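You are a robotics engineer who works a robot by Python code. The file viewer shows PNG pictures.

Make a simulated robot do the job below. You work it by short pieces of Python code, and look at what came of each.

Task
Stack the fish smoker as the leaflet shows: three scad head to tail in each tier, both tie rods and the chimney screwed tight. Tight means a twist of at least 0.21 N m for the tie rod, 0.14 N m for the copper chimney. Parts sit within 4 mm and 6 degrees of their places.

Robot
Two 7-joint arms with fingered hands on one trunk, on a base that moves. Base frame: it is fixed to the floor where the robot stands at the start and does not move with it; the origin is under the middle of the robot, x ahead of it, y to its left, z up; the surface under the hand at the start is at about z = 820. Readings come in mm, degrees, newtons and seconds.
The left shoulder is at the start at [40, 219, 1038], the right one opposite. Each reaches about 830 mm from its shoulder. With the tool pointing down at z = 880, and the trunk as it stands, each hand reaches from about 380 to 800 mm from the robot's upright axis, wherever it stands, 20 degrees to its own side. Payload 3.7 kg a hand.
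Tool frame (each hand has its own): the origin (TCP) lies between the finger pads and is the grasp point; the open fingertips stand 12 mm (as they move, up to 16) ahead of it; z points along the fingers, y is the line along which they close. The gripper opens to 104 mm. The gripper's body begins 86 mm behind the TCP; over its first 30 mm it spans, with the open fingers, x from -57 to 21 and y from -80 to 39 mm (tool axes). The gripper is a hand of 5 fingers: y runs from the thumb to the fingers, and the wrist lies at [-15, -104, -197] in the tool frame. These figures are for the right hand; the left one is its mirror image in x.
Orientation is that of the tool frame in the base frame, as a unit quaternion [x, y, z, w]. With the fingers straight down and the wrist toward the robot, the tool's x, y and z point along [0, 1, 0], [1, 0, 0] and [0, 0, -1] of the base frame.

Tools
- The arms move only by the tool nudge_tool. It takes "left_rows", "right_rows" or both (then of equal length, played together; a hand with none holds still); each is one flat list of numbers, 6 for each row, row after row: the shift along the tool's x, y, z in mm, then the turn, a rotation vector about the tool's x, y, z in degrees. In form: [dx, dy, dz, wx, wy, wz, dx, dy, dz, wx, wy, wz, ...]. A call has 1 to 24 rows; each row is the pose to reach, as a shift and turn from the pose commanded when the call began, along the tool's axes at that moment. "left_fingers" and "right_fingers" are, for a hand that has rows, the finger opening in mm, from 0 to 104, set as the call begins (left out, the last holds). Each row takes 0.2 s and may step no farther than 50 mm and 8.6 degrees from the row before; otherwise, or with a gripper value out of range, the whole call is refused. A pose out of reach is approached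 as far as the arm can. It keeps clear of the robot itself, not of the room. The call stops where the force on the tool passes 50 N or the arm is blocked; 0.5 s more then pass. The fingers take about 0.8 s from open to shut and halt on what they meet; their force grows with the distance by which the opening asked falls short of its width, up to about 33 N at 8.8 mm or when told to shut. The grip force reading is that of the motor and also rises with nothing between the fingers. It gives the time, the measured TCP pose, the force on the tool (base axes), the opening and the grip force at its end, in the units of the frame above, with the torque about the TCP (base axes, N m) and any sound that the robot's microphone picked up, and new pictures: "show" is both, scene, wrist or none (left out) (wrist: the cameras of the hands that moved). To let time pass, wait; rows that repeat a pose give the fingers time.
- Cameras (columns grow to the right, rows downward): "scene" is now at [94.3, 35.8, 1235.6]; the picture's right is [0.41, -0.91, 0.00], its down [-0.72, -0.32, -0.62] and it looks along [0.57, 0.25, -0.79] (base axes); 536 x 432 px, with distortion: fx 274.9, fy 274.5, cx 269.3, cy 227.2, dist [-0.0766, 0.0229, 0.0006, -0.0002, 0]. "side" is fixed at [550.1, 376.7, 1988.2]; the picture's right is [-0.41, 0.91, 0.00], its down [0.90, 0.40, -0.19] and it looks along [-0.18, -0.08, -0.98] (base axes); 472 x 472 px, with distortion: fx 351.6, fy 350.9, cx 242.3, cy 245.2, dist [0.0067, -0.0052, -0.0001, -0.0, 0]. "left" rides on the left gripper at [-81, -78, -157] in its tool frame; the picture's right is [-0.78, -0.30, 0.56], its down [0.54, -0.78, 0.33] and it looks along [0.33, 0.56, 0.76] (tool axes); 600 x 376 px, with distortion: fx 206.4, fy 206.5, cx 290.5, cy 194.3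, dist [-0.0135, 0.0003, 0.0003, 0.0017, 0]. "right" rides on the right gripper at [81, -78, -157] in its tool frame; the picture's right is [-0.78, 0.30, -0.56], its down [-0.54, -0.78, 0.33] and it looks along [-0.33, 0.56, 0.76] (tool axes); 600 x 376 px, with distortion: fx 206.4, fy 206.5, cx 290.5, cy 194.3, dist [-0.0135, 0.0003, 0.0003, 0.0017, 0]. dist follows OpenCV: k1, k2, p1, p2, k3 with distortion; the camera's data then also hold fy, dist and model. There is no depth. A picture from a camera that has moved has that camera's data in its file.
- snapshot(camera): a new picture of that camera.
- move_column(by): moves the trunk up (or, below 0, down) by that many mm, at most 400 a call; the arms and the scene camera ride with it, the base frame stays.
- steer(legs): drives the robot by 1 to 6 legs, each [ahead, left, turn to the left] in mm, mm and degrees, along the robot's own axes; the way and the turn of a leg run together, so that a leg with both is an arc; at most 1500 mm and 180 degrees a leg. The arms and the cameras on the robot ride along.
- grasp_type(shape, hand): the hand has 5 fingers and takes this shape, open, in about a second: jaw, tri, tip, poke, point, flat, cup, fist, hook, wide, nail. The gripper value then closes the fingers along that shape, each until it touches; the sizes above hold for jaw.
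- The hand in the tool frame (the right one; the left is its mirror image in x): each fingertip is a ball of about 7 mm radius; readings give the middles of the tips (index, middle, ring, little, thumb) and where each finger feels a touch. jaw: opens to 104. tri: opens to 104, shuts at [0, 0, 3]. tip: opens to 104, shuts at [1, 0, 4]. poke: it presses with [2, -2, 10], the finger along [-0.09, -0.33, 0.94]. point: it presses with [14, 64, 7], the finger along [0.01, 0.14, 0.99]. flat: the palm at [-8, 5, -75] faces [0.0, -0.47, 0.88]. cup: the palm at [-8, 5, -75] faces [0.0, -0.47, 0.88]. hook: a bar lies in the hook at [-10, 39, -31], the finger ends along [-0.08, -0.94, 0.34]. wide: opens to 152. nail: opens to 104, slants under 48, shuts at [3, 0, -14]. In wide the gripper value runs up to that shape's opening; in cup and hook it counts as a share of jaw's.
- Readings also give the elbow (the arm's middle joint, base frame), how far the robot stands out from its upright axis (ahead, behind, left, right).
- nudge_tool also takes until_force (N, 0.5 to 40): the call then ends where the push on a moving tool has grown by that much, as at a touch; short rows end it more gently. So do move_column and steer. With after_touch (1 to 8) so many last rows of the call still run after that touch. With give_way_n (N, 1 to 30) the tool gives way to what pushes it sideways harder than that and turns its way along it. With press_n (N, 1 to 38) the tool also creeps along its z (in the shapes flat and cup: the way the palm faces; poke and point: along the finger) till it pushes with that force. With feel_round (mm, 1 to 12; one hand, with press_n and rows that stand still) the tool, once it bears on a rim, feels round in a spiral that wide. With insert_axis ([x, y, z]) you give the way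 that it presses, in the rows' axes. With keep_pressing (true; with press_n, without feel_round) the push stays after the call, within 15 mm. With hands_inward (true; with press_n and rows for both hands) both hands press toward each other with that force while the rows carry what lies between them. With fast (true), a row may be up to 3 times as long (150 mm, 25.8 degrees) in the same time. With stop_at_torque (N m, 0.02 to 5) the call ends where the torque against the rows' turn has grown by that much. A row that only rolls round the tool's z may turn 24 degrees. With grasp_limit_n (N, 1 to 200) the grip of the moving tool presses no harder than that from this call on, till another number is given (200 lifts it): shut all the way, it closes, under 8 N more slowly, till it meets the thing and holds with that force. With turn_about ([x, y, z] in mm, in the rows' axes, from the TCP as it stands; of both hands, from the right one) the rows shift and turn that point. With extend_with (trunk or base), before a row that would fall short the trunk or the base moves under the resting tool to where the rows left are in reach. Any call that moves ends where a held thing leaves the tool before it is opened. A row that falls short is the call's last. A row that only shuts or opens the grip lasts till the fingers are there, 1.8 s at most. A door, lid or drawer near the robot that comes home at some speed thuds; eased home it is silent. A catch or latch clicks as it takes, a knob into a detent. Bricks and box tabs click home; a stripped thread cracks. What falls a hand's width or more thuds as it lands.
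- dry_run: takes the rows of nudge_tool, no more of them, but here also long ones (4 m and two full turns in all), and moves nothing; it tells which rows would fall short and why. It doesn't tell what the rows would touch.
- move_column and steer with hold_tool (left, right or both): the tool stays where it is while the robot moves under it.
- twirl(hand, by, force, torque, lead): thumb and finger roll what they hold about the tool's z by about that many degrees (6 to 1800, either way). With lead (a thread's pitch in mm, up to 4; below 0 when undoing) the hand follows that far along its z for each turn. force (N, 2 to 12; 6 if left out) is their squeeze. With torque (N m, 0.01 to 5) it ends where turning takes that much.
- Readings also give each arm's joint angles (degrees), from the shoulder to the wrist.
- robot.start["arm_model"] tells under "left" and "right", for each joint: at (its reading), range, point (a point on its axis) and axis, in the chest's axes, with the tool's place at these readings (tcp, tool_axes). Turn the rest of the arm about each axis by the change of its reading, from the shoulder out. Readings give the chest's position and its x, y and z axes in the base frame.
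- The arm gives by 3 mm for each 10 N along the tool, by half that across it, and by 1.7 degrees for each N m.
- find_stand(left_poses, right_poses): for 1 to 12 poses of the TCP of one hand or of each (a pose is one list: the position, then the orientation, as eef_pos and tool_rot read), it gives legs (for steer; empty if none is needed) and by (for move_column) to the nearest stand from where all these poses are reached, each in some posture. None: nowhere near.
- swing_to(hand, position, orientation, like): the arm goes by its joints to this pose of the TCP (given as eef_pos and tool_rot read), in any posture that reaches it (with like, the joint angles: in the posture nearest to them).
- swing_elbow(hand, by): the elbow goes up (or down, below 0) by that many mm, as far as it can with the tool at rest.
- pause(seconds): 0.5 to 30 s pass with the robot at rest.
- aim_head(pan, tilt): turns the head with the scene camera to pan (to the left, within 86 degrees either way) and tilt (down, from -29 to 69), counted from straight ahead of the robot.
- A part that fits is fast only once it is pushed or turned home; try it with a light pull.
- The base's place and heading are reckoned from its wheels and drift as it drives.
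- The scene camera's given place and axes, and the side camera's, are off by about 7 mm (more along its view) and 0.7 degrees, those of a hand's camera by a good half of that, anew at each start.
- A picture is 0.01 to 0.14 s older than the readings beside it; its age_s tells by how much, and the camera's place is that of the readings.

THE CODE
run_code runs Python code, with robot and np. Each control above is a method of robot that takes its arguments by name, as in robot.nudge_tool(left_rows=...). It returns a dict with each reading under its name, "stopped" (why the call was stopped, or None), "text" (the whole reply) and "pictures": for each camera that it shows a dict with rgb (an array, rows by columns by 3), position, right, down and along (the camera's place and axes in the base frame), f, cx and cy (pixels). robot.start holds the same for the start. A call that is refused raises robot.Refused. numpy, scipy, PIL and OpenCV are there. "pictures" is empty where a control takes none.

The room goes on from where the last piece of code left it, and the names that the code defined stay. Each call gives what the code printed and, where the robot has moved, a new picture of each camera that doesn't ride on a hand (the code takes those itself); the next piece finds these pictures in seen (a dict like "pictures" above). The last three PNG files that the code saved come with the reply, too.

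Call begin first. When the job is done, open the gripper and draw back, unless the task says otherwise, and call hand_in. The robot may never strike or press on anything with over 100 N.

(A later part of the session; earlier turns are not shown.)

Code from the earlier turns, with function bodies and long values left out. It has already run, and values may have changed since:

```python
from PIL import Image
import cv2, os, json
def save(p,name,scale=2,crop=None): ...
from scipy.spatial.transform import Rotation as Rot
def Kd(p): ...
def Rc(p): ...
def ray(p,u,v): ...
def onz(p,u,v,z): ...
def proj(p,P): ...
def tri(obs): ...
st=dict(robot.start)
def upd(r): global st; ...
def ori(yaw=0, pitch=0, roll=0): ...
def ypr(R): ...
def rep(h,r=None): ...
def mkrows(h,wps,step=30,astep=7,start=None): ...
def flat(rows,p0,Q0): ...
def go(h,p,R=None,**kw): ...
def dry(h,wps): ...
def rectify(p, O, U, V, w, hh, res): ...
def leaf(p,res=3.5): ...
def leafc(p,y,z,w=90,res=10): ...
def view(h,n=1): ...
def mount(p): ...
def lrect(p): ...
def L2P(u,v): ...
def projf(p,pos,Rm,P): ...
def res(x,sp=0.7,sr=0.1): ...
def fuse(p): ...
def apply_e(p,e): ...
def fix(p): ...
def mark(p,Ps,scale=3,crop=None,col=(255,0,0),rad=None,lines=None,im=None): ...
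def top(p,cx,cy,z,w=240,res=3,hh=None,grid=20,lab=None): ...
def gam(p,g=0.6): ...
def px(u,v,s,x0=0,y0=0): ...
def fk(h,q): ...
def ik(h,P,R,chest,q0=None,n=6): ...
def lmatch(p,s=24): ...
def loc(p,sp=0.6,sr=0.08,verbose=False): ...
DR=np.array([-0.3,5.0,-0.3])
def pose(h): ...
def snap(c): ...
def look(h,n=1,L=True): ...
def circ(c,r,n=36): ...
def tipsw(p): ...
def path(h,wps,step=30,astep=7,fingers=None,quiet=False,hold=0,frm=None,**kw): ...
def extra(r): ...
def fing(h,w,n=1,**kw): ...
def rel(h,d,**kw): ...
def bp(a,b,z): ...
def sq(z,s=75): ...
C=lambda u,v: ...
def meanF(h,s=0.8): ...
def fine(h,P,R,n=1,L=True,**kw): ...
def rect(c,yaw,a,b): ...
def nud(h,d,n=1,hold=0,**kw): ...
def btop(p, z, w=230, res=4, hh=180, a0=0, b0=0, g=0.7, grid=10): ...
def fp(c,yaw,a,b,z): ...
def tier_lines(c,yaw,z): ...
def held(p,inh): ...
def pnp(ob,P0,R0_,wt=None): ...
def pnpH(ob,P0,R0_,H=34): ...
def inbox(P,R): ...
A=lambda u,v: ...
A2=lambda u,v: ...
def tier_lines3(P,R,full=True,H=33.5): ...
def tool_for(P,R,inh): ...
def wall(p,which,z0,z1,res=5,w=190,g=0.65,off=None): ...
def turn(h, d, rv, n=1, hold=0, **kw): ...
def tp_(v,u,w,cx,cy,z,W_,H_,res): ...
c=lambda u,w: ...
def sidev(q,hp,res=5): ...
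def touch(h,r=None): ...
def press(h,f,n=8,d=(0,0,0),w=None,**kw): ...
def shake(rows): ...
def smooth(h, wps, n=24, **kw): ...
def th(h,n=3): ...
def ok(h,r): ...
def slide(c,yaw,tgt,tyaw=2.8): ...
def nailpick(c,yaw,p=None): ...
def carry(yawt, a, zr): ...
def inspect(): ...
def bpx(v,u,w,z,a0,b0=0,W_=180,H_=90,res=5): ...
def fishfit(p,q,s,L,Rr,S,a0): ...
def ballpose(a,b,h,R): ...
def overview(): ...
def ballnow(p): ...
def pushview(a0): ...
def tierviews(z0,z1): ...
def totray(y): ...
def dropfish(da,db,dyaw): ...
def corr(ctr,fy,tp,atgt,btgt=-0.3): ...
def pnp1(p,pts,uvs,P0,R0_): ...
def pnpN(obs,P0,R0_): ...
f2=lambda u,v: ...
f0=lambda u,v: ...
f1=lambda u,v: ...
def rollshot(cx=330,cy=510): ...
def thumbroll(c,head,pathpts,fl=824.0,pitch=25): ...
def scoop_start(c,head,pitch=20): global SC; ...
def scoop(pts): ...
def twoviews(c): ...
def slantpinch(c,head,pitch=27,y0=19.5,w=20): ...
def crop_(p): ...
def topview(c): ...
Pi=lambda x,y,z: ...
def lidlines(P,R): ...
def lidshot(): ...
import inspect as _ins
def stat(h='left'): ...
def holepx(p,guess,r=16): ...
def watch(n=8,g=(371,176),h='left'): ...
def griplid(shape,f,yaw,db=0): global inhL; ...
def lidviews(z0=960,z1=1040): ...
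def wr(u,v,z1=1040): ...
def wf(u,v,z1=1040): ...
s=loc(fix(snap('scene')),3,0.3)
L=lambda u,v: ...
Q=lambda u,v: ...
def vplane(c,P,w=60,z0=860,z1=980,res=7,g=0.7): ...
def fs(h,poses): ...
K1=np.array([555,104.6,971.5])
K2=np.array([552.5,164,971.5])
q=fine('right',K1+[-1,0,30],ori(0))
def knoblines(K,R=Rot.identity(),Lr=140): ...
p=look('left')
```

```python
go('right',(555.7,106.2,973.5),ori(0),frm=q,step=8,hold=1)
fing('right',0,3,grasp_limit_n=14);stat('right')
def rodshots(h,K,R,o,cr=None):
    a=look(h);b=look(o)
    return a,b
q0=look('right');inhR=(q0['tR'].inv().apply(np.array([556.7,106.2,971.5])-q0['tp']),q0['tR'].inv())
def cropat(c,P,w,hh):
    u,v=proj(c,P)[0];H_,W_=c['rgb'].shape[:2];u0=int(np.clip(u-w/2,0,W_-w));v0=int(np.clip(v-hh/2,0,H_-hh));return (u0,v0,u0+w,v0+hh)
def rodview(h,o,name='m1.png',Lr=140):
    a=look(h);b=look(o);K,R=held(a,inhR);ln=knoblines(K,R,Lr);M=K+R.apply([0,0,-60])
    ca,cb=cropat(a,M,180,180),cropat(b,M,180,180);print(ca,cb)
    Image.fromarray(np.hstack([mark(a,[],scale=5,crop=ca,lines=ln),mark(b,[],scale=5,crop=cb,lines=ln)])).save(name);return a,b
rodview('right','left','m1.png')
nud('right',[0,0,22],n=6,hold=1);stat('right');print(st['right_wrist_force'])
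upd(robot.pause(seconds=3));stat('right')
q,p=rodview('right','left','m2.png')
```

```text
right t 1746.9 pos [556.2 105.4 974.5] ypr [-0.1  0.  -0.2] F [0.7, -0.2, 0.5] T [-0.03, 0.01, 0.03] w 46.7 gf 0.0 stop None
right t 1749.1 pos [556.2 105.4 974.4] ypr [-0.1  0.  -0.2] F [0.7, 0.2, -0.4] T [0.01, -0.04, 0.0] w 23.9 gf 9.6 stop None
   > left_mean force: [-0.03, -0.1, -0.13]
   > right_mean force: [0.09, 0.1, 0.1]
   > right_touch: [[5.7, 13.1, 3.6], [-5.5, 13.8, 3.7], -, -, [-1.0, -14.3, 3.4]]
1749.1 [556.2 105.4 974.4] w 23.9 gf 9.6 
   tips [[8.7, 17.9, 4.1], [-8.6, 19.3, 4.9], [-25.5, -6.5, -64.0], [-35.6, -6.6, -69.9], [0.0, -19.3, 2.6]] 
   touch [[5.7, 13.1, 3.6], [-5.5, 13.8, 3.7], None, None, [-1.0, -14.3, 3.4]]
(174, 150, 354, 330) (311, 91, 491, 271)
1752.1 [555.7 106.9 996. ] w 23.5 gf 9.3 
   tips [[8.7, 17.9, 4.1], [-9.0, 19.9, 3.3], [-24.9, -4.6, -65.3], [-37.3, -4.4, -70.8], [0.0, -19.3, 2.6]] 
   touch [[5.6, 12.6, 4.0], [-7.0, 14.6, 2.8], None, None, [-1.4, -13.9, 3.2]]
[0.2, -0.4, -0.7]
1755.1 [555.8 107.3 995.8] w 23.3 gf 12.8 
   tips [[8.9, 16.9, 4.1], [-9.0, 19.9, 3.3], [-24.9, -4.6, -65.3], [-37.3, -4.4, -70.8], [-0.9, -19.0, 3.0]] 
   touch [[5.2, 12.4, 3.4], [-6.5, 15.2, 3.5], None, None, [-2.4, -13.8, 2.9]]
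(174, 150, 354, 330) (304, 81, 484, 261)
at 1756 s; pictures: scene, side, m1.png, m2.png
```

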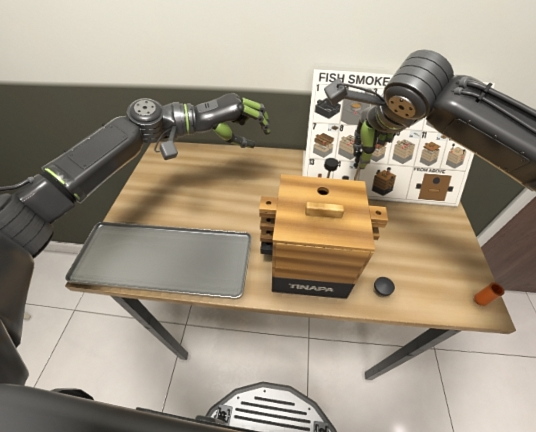

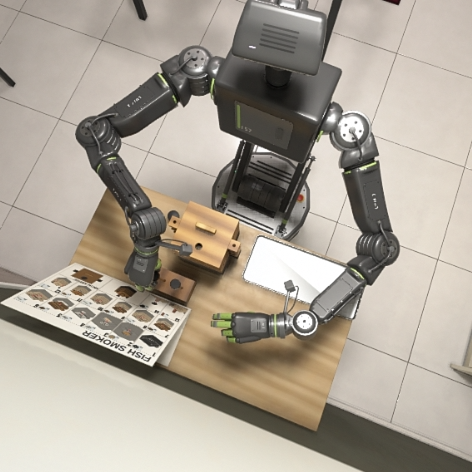

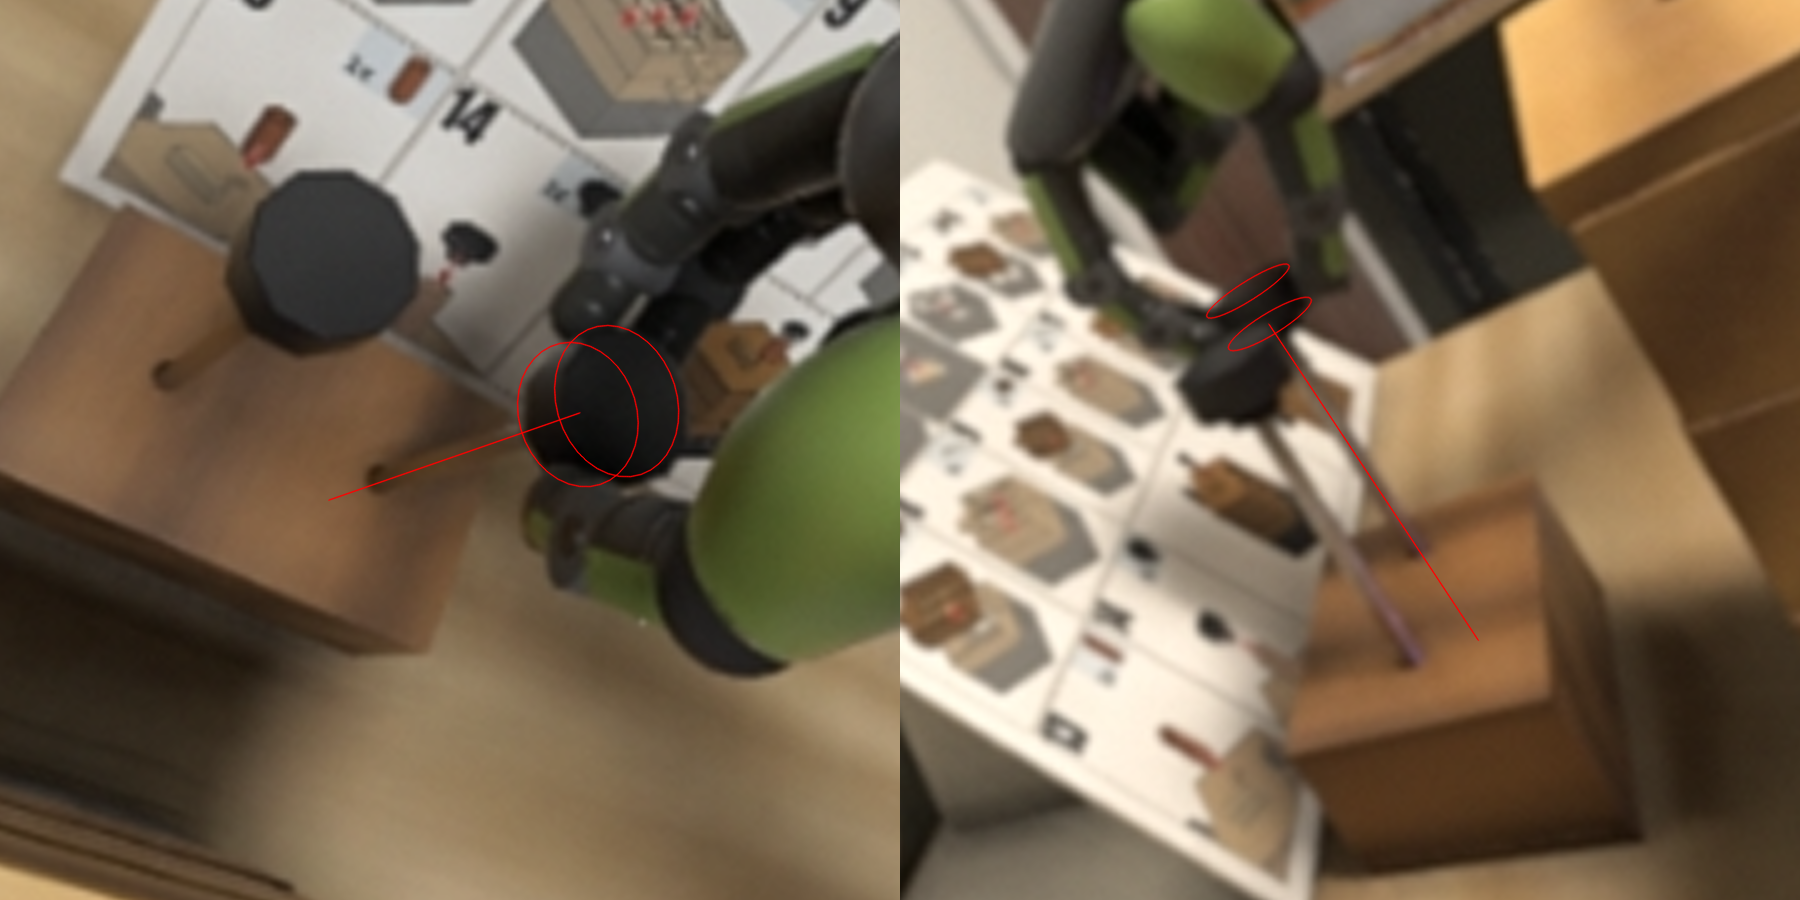

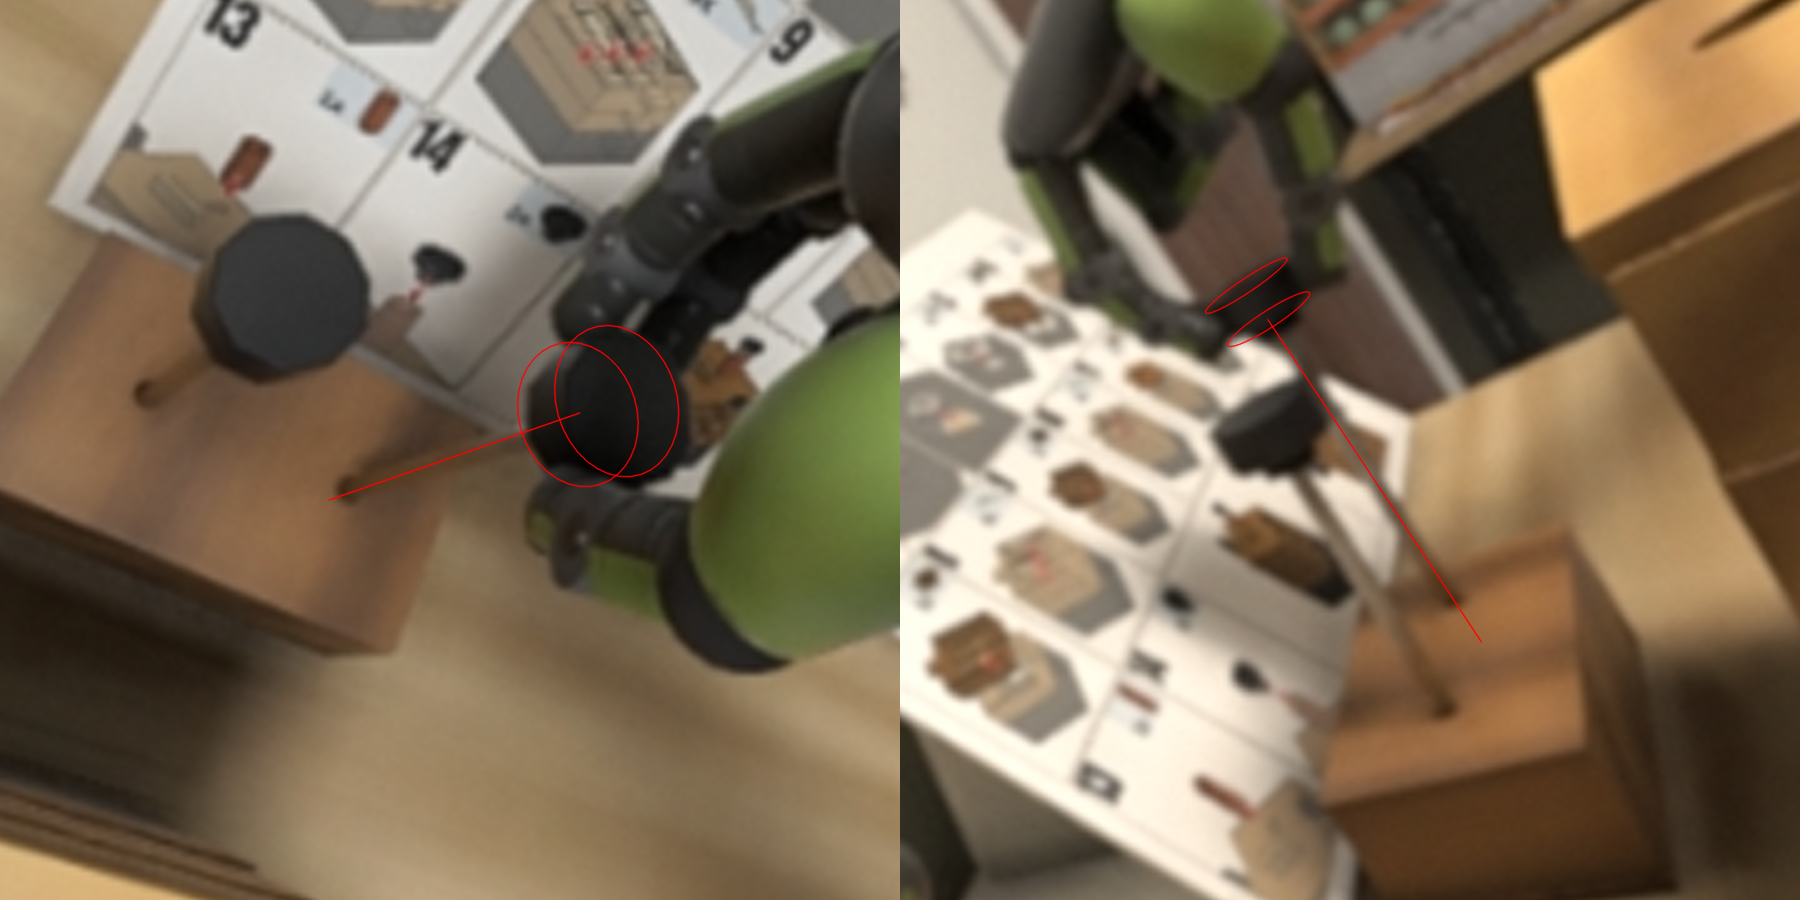

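```python
def tch(h='right'):
    t=st.get(h+'_touch');print(st['time_s'],pose(h)[0],st[h+'_gripper_width'],st[h+'_finger_force'],None if t is None else [x for x in t if x is not None],st[h+'_wrist_force'])
for k in range(3):
    nud('right',[0,0,-15],n=3);nud('right',[0,0,15],n=3);nud('right',[0,0,-15],n=3);nud('right',[0,0,15],n=3,hold=2);tch()
q,p=rodview('right','left','m2.png')
```

```text
1760.3 [556.5 105.8 996.5] 23.2 13.0 [[5.7, 14.3, 4.3], [-7.4, 15.4, 3.6], [-1.7, -14.1, 3.3]] [-0.5, 0.2, -0.7]
1764.9 [555.  106.2 996.8] 23.2 13.2 [[6.3, 14.0, 4.1], [-7.2, 14.6, 2.8], [-1.8, -14.1, 3.8]] [-0.3, 1.4, -0.8]
1769.0 [555.7 106.5 995.5] 22.9 13.2 [[5.4, 13.6, 3.7], [-7.3, 15.2, 3.2], [-1.5, -14.5, 2.9]] [-1.0, -0.4, -0.5]
(174, 150, 354, 330) (305, 80, 485, 260)
at 1770 s; pictures: scene, side, m2.png
```

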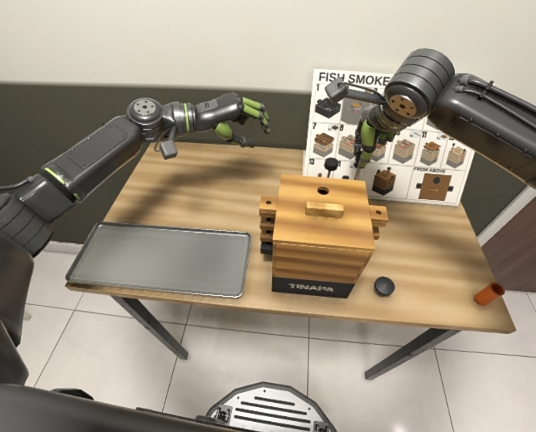

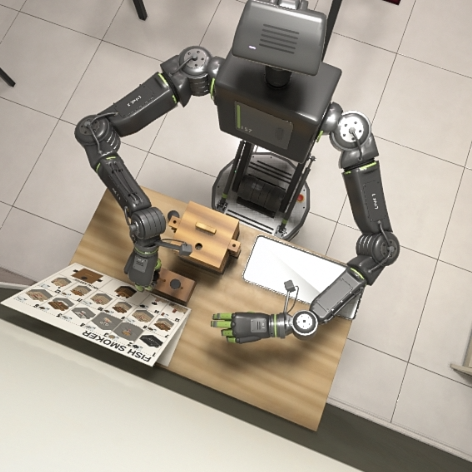

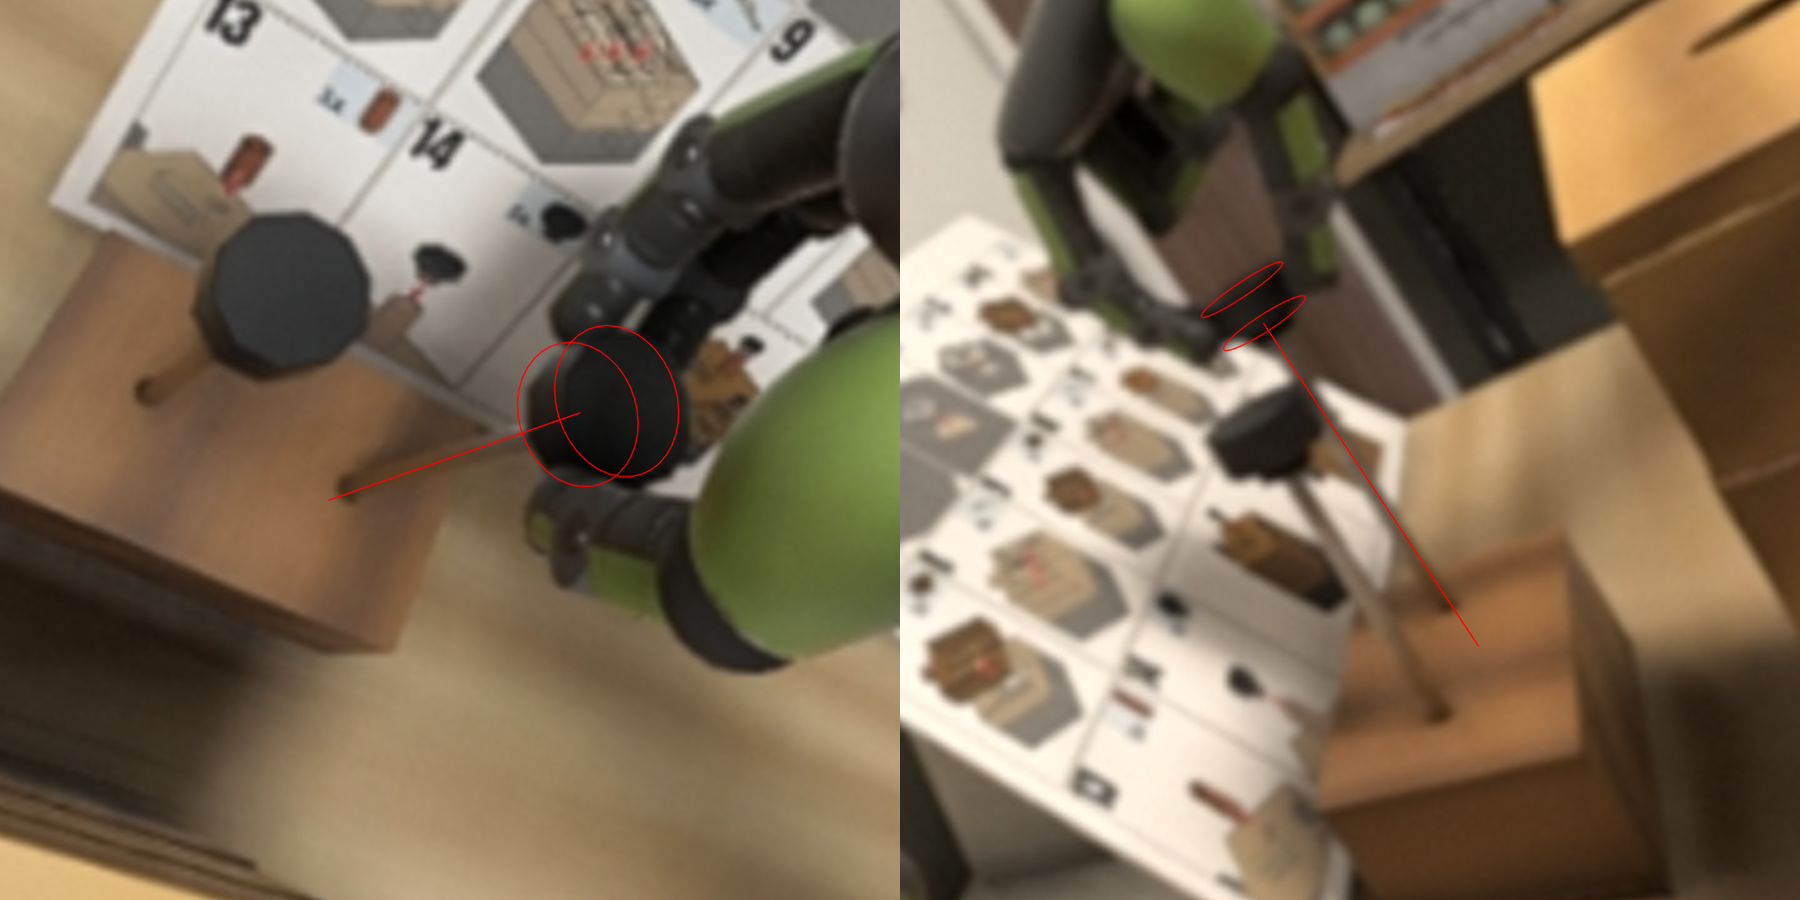

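```python
path('left',[((560,330,1080),ori(-65,45)),((490,290,1075),ori(-68,45))],fingers=6,hold=1,step=15)
tch()
nud('right',[0,0,40],n=10,hold=1);tch()
q,p=rodview('right','left','m2.png')
```

```text
left t 1773.6 pos [ 488.7  289.2 1075.7] ypr [-67.8  45.   -0.3] F [0.0, -0.4, 0.3] T [-0.02, 0.01, 0.01] w 5.6 gf 0.1 stop None
   > right_touch: [[4.9, 14.0, 3.7], [-7.2, 15.0, 4.1], -, -, [-1.0, -14.8, 3.2]]
1773.6 [556.3 105.7 997.9] 23.3 9.5 [[4.9, 14.0, 3.7], [-7.2, 15.0, 4.1], [-1.0, -14.8, 3.2]] [0.2, -0.1, -0.9]
1775.9 [ 554.9  107.  1035.5] 21.9 9.8 [[5.1, 14.4, 3.6], [-6.6, 14.5, 3.4], [-0.8, -13.9, 3.4]] [0.4, -0.1, 0.1]
(174, 150, 354, 330) (252, 131, 432, 311)
at 1777 s; pictures: scene, side, m2.png
```

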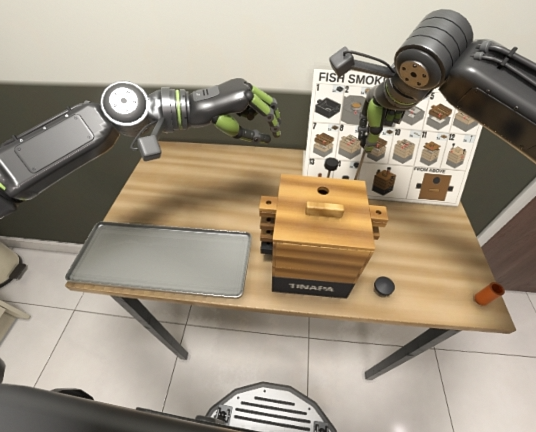

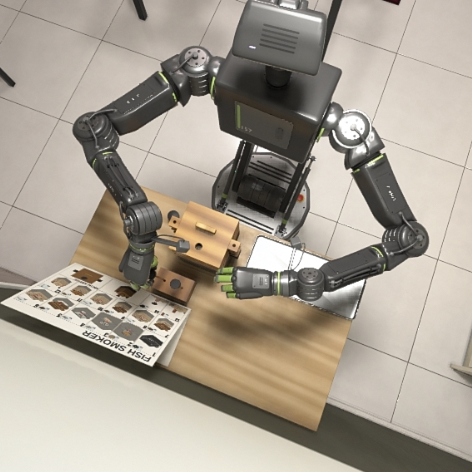

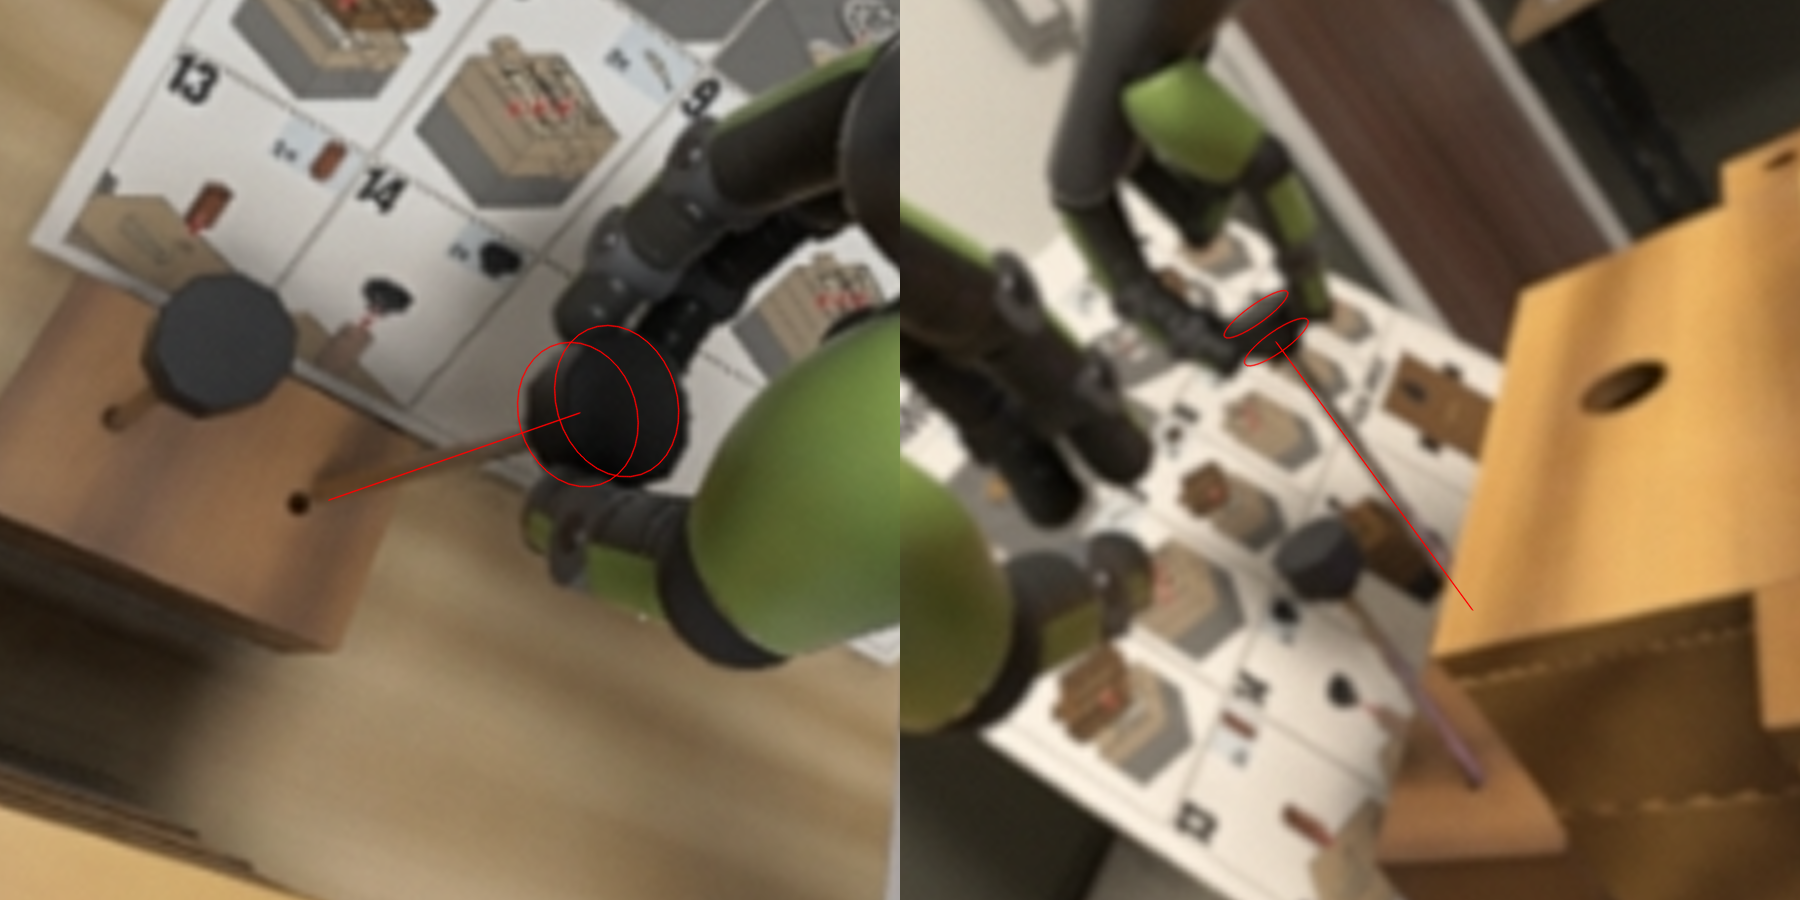

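```python
for k in range(2):
    r=nud('right',[-20,-6,70],n=15,hold=1);tch()
    if r['stopped']: break
q,p=rodview('right','left','m2.png')
s=loc(fix(snap('scene')),3,0.3);K,R=held(q,inhR)
cs=cropat(s,K-[0,0,90],140,160);print(cs);Image.fromarray(mark(s,[],scale=6,crop=cs,lines=knoblines(K,R))).save('m3.png')
```

```text
1780.3 [ 534.5   98.6 1107.3] 22.0 13.7 [[5.8, 14.4, 4.3], [-7.2, 14.8, 3.9], [-1.5, -13.3, 2.8]] [-0.1, -0.5, 0.3]
1783.7 [ 513.9   94.3 1175.9] 21.6 14.0 [[5.9, 12.7, 3.3], [-7.0, 15.1, 3.1], [-1.5, -14.6, 3.7]] [-0.8, -0.4, 0.0]
(174, 150, 354, 330) (227, 56, 407, 236)
(312, 51, 452, 211)
at 1785 s; pictures: scene, side, m2.png, m3.png
```

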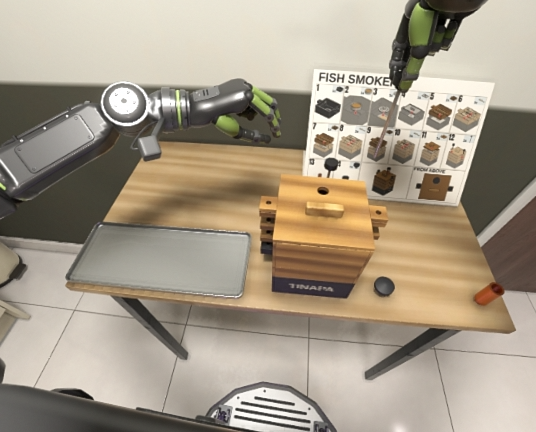

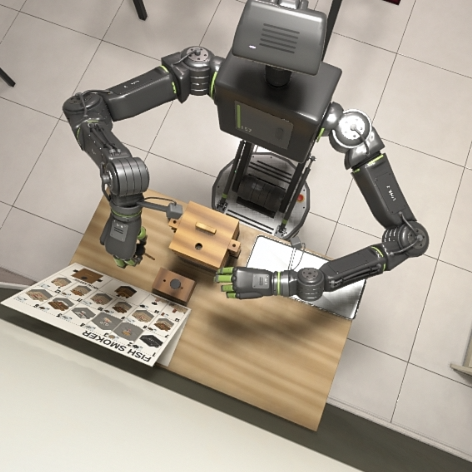

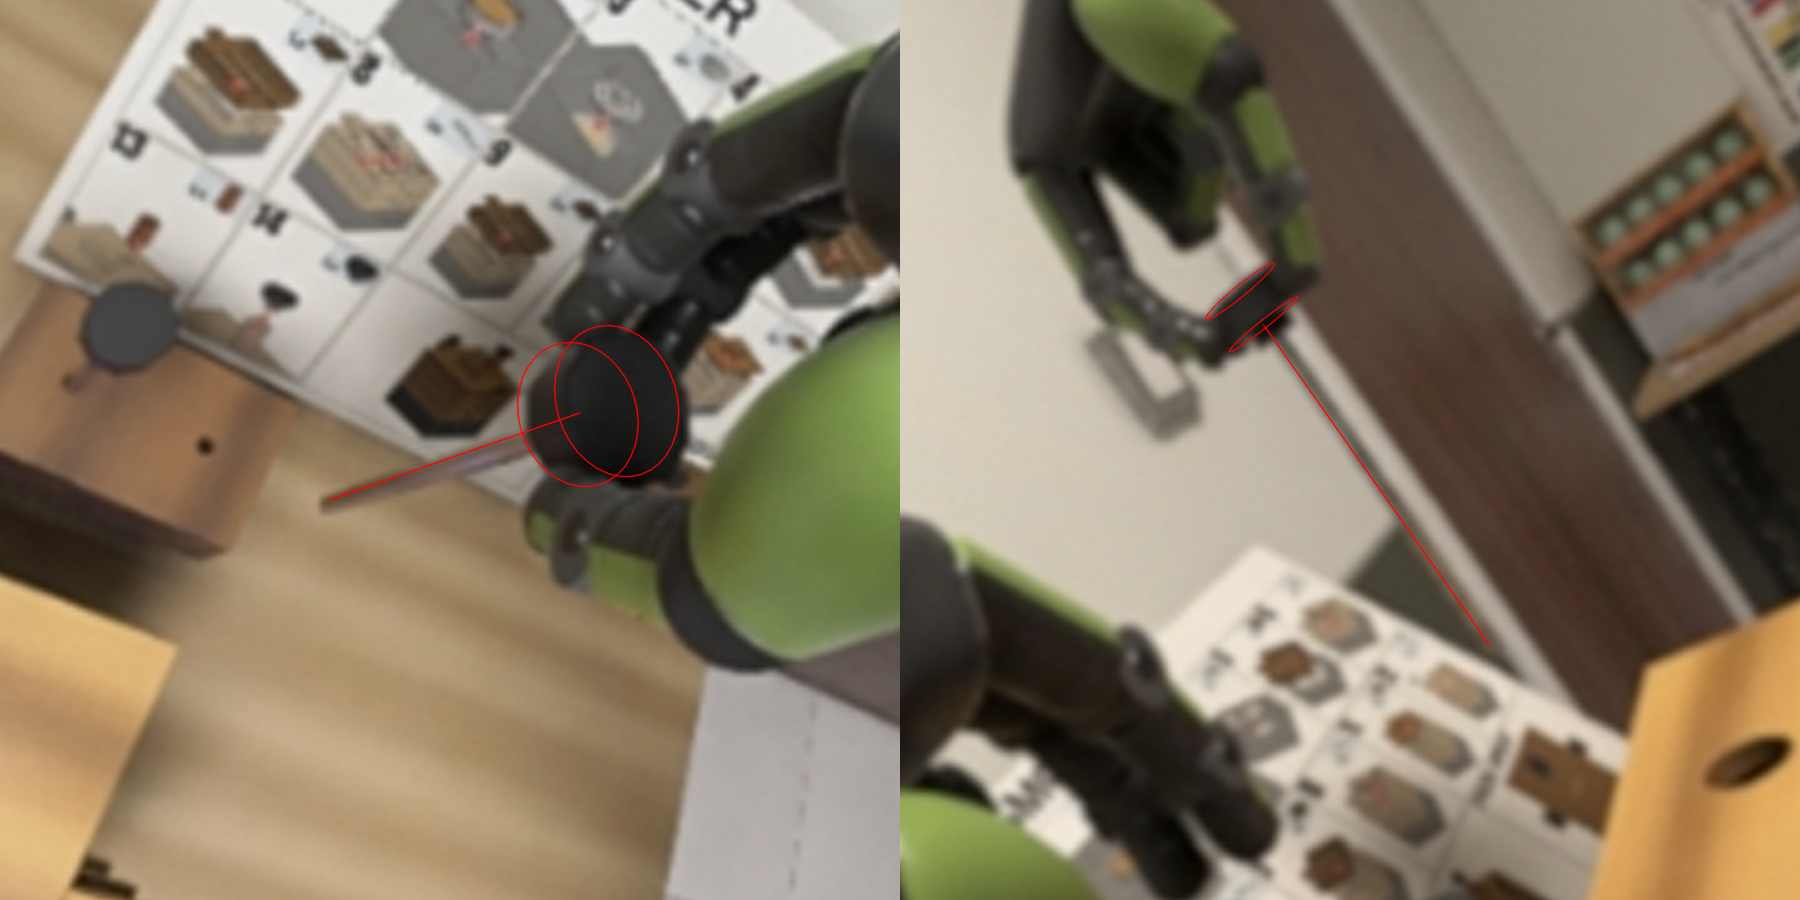

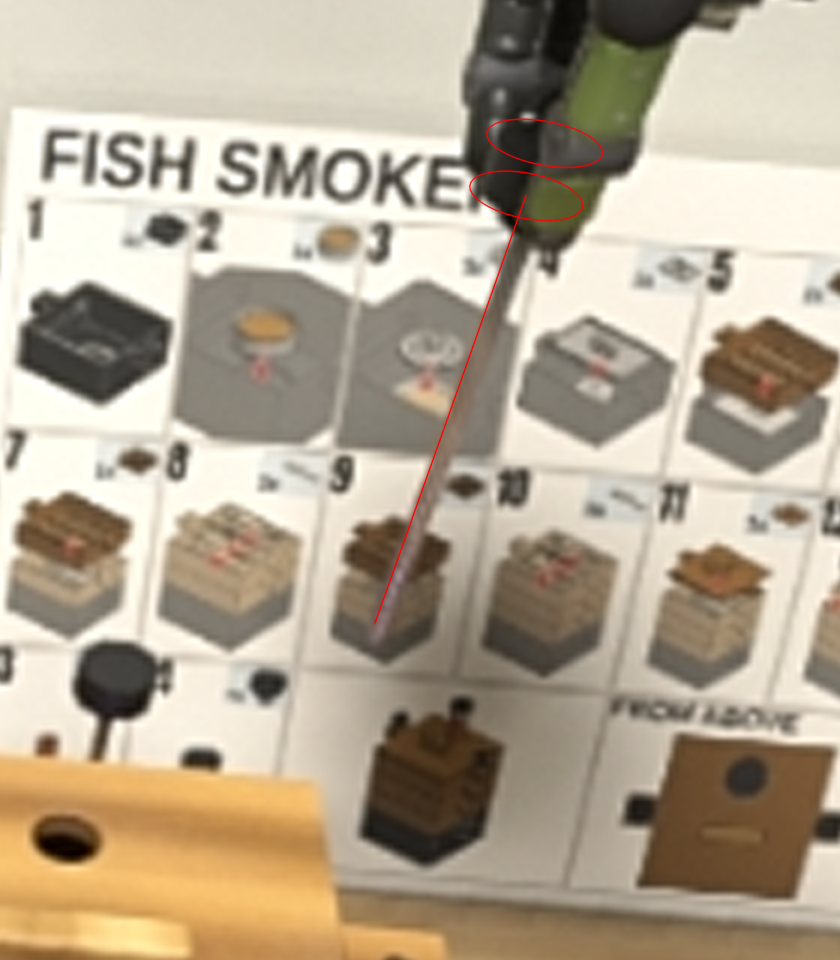

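```python
inhR=(inhR[0]+np.array([-1.5,0,0]),inhR[1])
HR=bp(-0.3,-92.3,1005.5);HL=bp(-0.3,92,1005.5)
Pt,Rt=tool_for(HR+[0,0,146+22],Rot.identity(),inhR);print(Pt)
go('right',Pt,Rt,frm=q,step=5,hold=1);tch()
q=look('right');Pt,Rt=tool_for(HR+[0,0,146+9],Rot.identity(),inhR)
go('right',Pt,Rt,frm=q,step=3,hold=1,until_force=2)
def tipview(h,o,Hh,Lr=146,w=60,sc=10,name='m1.png'):
    a=look(h);b=look(o);s=loc(fix(snap('scene')),3,0.3);K,R=held(a,inhR);T=K+R.apply([0,0,-Lr]);print('tip model',T,T-Hh)
    ims=[];cr=[]
    for c in (a,b,s):
        c_=cropat(c,Hh+[0,0,8],w,w);cr.append(c_)
        ims.append(mark(gam(c,0.75),[T],scale=sc,crop=c_,lines=[Hh+circ([0,0,0],4.3),[Hh,Hh+[0,0,30]]]))
    print(cr);Image.fromarray(np.hstack(ims)).save(name);return (a,b,s),cr
cams,cr=tipview('right','left',HR)
```

```text
[ 393.2   93.  1176.1]
right t 1790.6 pos [ 394.    92.4 1177. ] ypr [-0.1  0.  -0.2] F [-0.6, 0.4, -0.7] T [-0.02, 0.01, 0.0] w 21.5 gf 13.9 stop None
   > right_touch: [[5.9, 12.6, 4.4], [-7.4, 14.7, 3.8], -, -, [-2.1, -13.8, 3.7]]
1790.6 [ 394.    92.4 1177. ] 21.5 13.9 [[5.9, 12.6, 4.4], [-7.4, 14.7, 3.8], [-2.1, -13.8, 3.7]] [-0.6, 0.4, -0.7]
right t 1792.6 pos [ 394.8   95.4 1164.4] ypr [-0.1  0.  -0.2] F [-1.0, -0.3, -0.3] T [0.0, 0.01, 0.02] w 21.8 gf 13.6 stop None
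   > right_touch: [[6.0, 12.9, 3.8], [-6.9, 14.9, 2.4], -, -, [-1.0, -14.2, 2.9]]
tip model [ 394.8   92.6 1014.9] [0.3 1.1 9.4]
[(208, 221, 268, 281), (394, 129, 454, 189), (348, 178, 408, 238)]
at 1794 s; pictures: scene, side, m1.png
```

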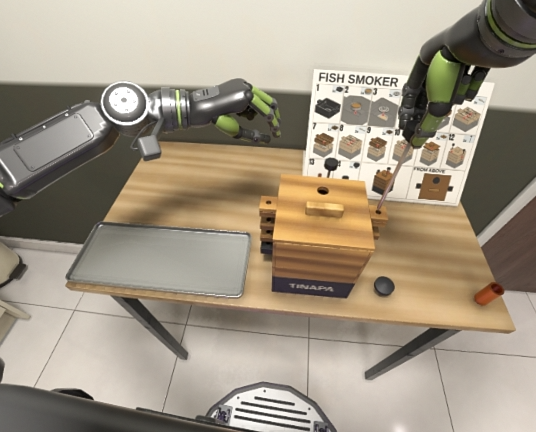

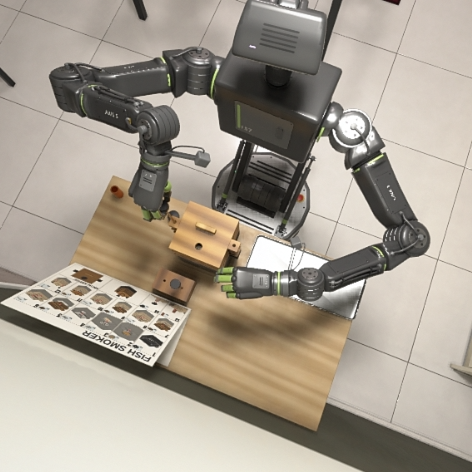

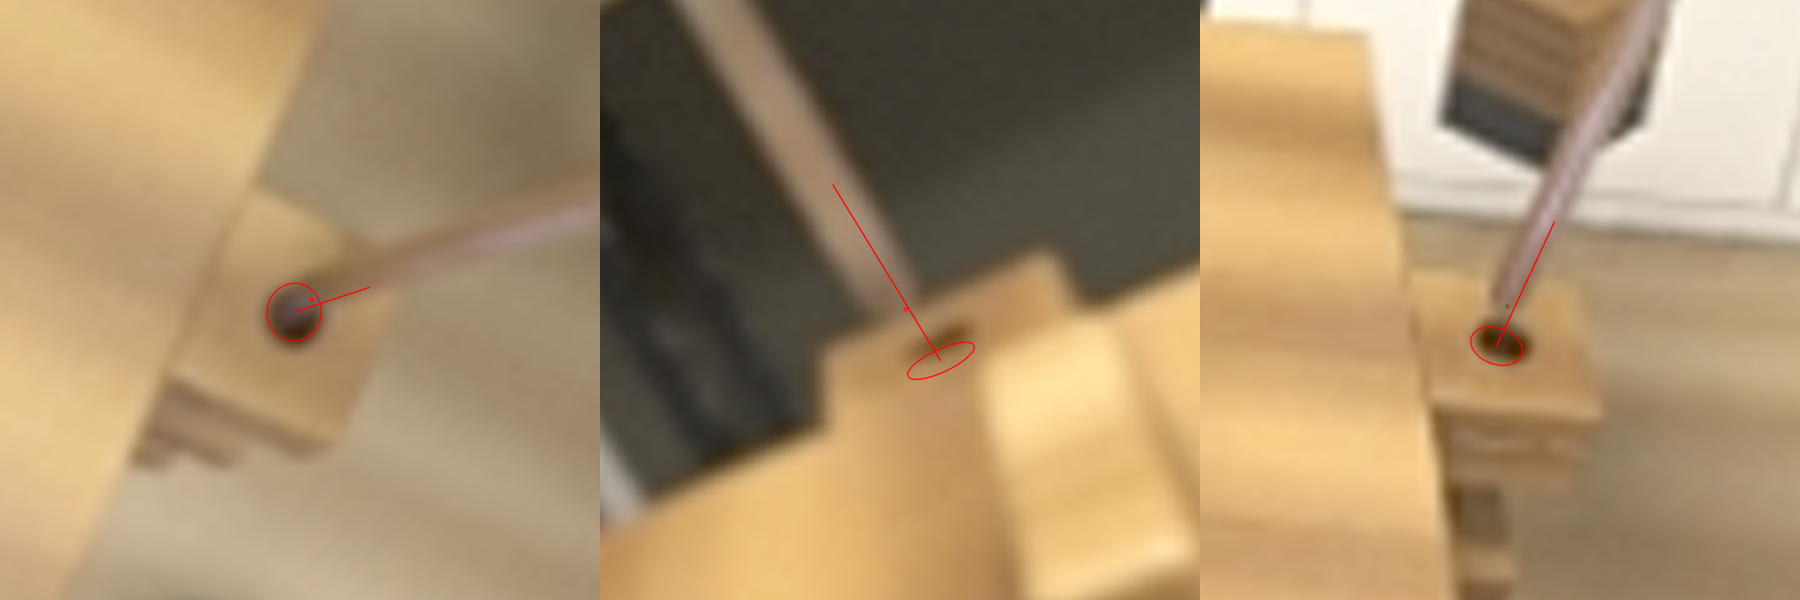

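```python
def tipoff(cams,cr,clicks,Hh,sc=10,w=60):
    A=[];b=[]
    for i,(hole,r1,r2) in clicks.items():
        c=cams[i];f=lambda uv:ray(c,*px(uv[0]-i*w*sc,uv[1],sc,cr[i][0],cr[i][1]))
        o,d=f(hole);dist=np.linalg.norm(Hh-o);Hc=o+d*dist
        n=np.cross(f(r1)[1],f(r2)[1]);n/=np.linalg.norm(n)
        A.append(n[:2]);b.append(-(Hc-o)@n);print(i,'n',n.round(3),'off',round(b[-1],2))
    return np.linalg.lstsq(np.array(A),np.array(b),rcond=None)[0]
d=tipoff(cams,cr,{1:((940,340),(885,290),(728,30)),2:((1502,342),(1508,303),(1630,40)),0:((295,316),(330,287),(590,200))},HR);print(d)
nud('right',[-d[0],-d[1],-2],n=3,hold=2)
cams,cr=tipview('right','left',HR)
```

```text
1 n [-1.  -0.2 -0. ] off -2.53
2 n [-0.4 -0.9 -0. ] off -1.79
0 n [-0.7 -0.7 -0. ] off -2.46
[2.4 0.9]
tip model [ 392.3   91.7 1013.1] [-2.2  0.2  7.6]
[(209, 219, 269, 279), (394, 129, 454, 189), (348, 178, 408, 238)]
at 1796 s; pictures: scene, side, m1.png
```

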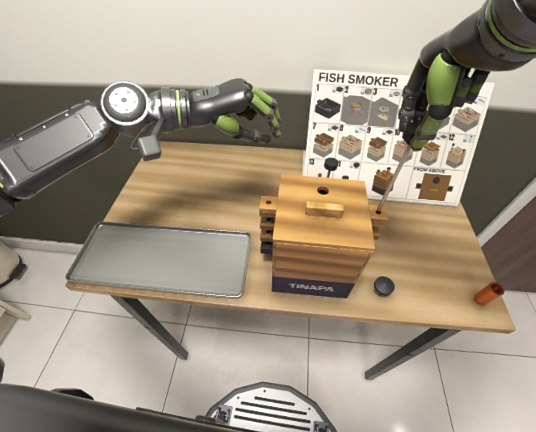

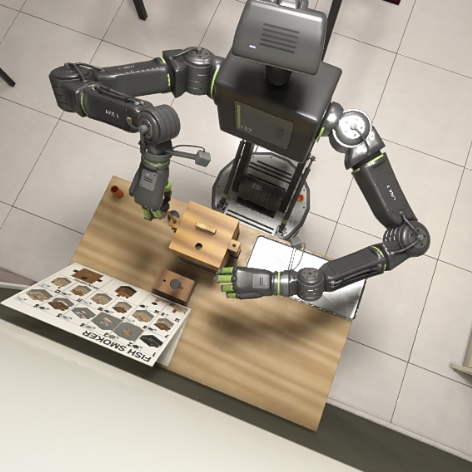

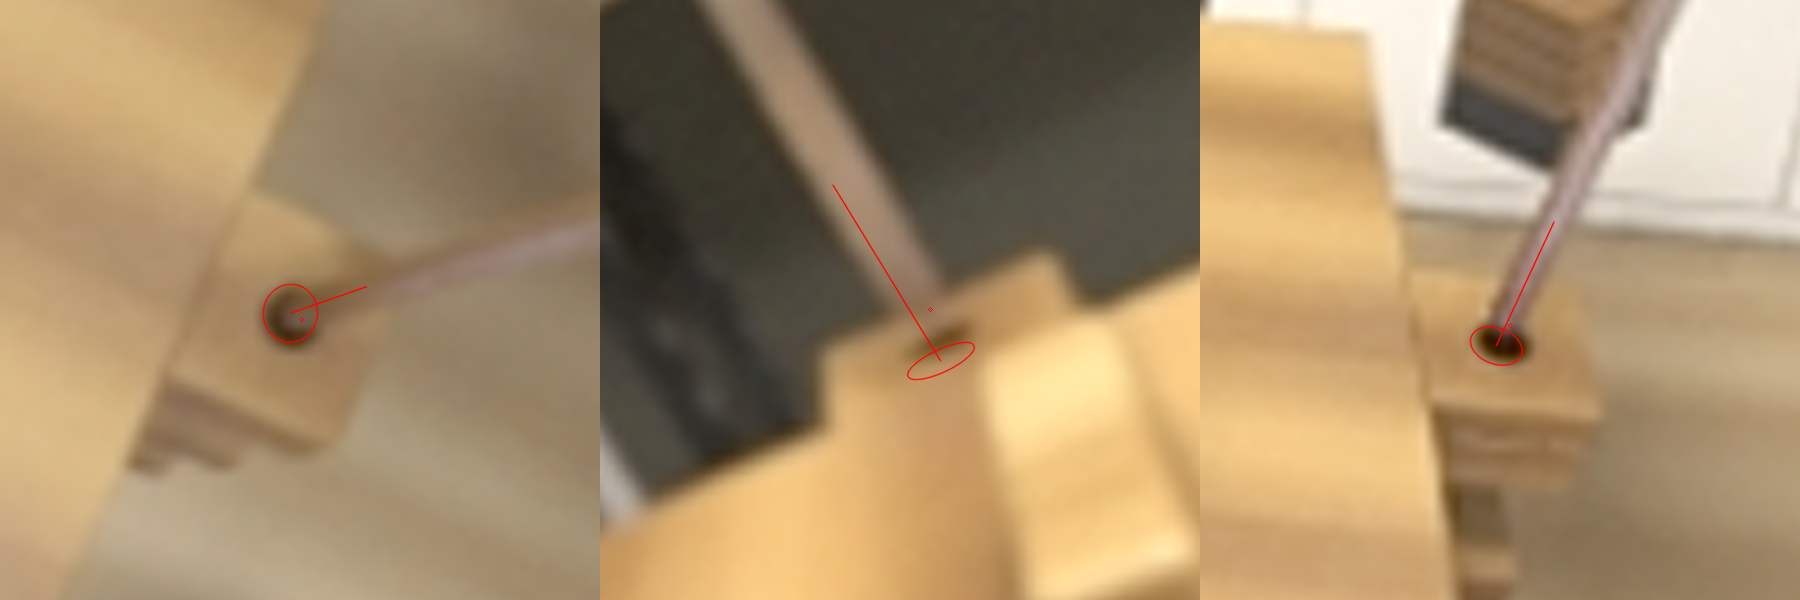

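```python
r=nud('right',[0,0,-12],n=8,until_force=2);tch()
if not r['stopped']:
    r=nud('right',[1.5,0,-22],n=8,until_force=2);tch()
def rodfull(h,o,Hh,name='m1.png'):
    a=look(h);b=look(o);s=loc(fix(snap('scene')),3,0.3);K,R=held(a,inhR);print('knob model',K,K-Hh)
    ims=[]
    for c in (a,b,s):
        c_=cropat(c,Hh+[0,0,0],130,190)
        ims.append(mark(gam(c,0.7),[],scale=5,crop=c_,lines=[[Hh+[0,0,-120],Hh+[0,0,130]]]))
    Image.fromarray(np.hstack(ims)).save(name);return a,b,s
q,p,s=rodfull('right','left',HR)
```

```text
1797.6 [ 391.6   92.2 1150. ] 22.7 13.6 [[6.2, 13.5, 3.6], [-6.8, 15.2, 3.4], [-0.6, -13.3, 3.7]] [-0.1, -0.2, 0.0]
1799.7 [ 392.4   92.6 1127.9] 22.6 13.5 [[6.4, 12.7, 4.0], [-6.8, 15.1, 2.9], [-1.1, -14.3, 2.7]] [-0.3, -0.4, 0.0]
knob model [ 394.1   90.8 1124.9] [ -0.4  -0.7 119.4]
at 1801 s; pictures: scene, side, m1.png
```

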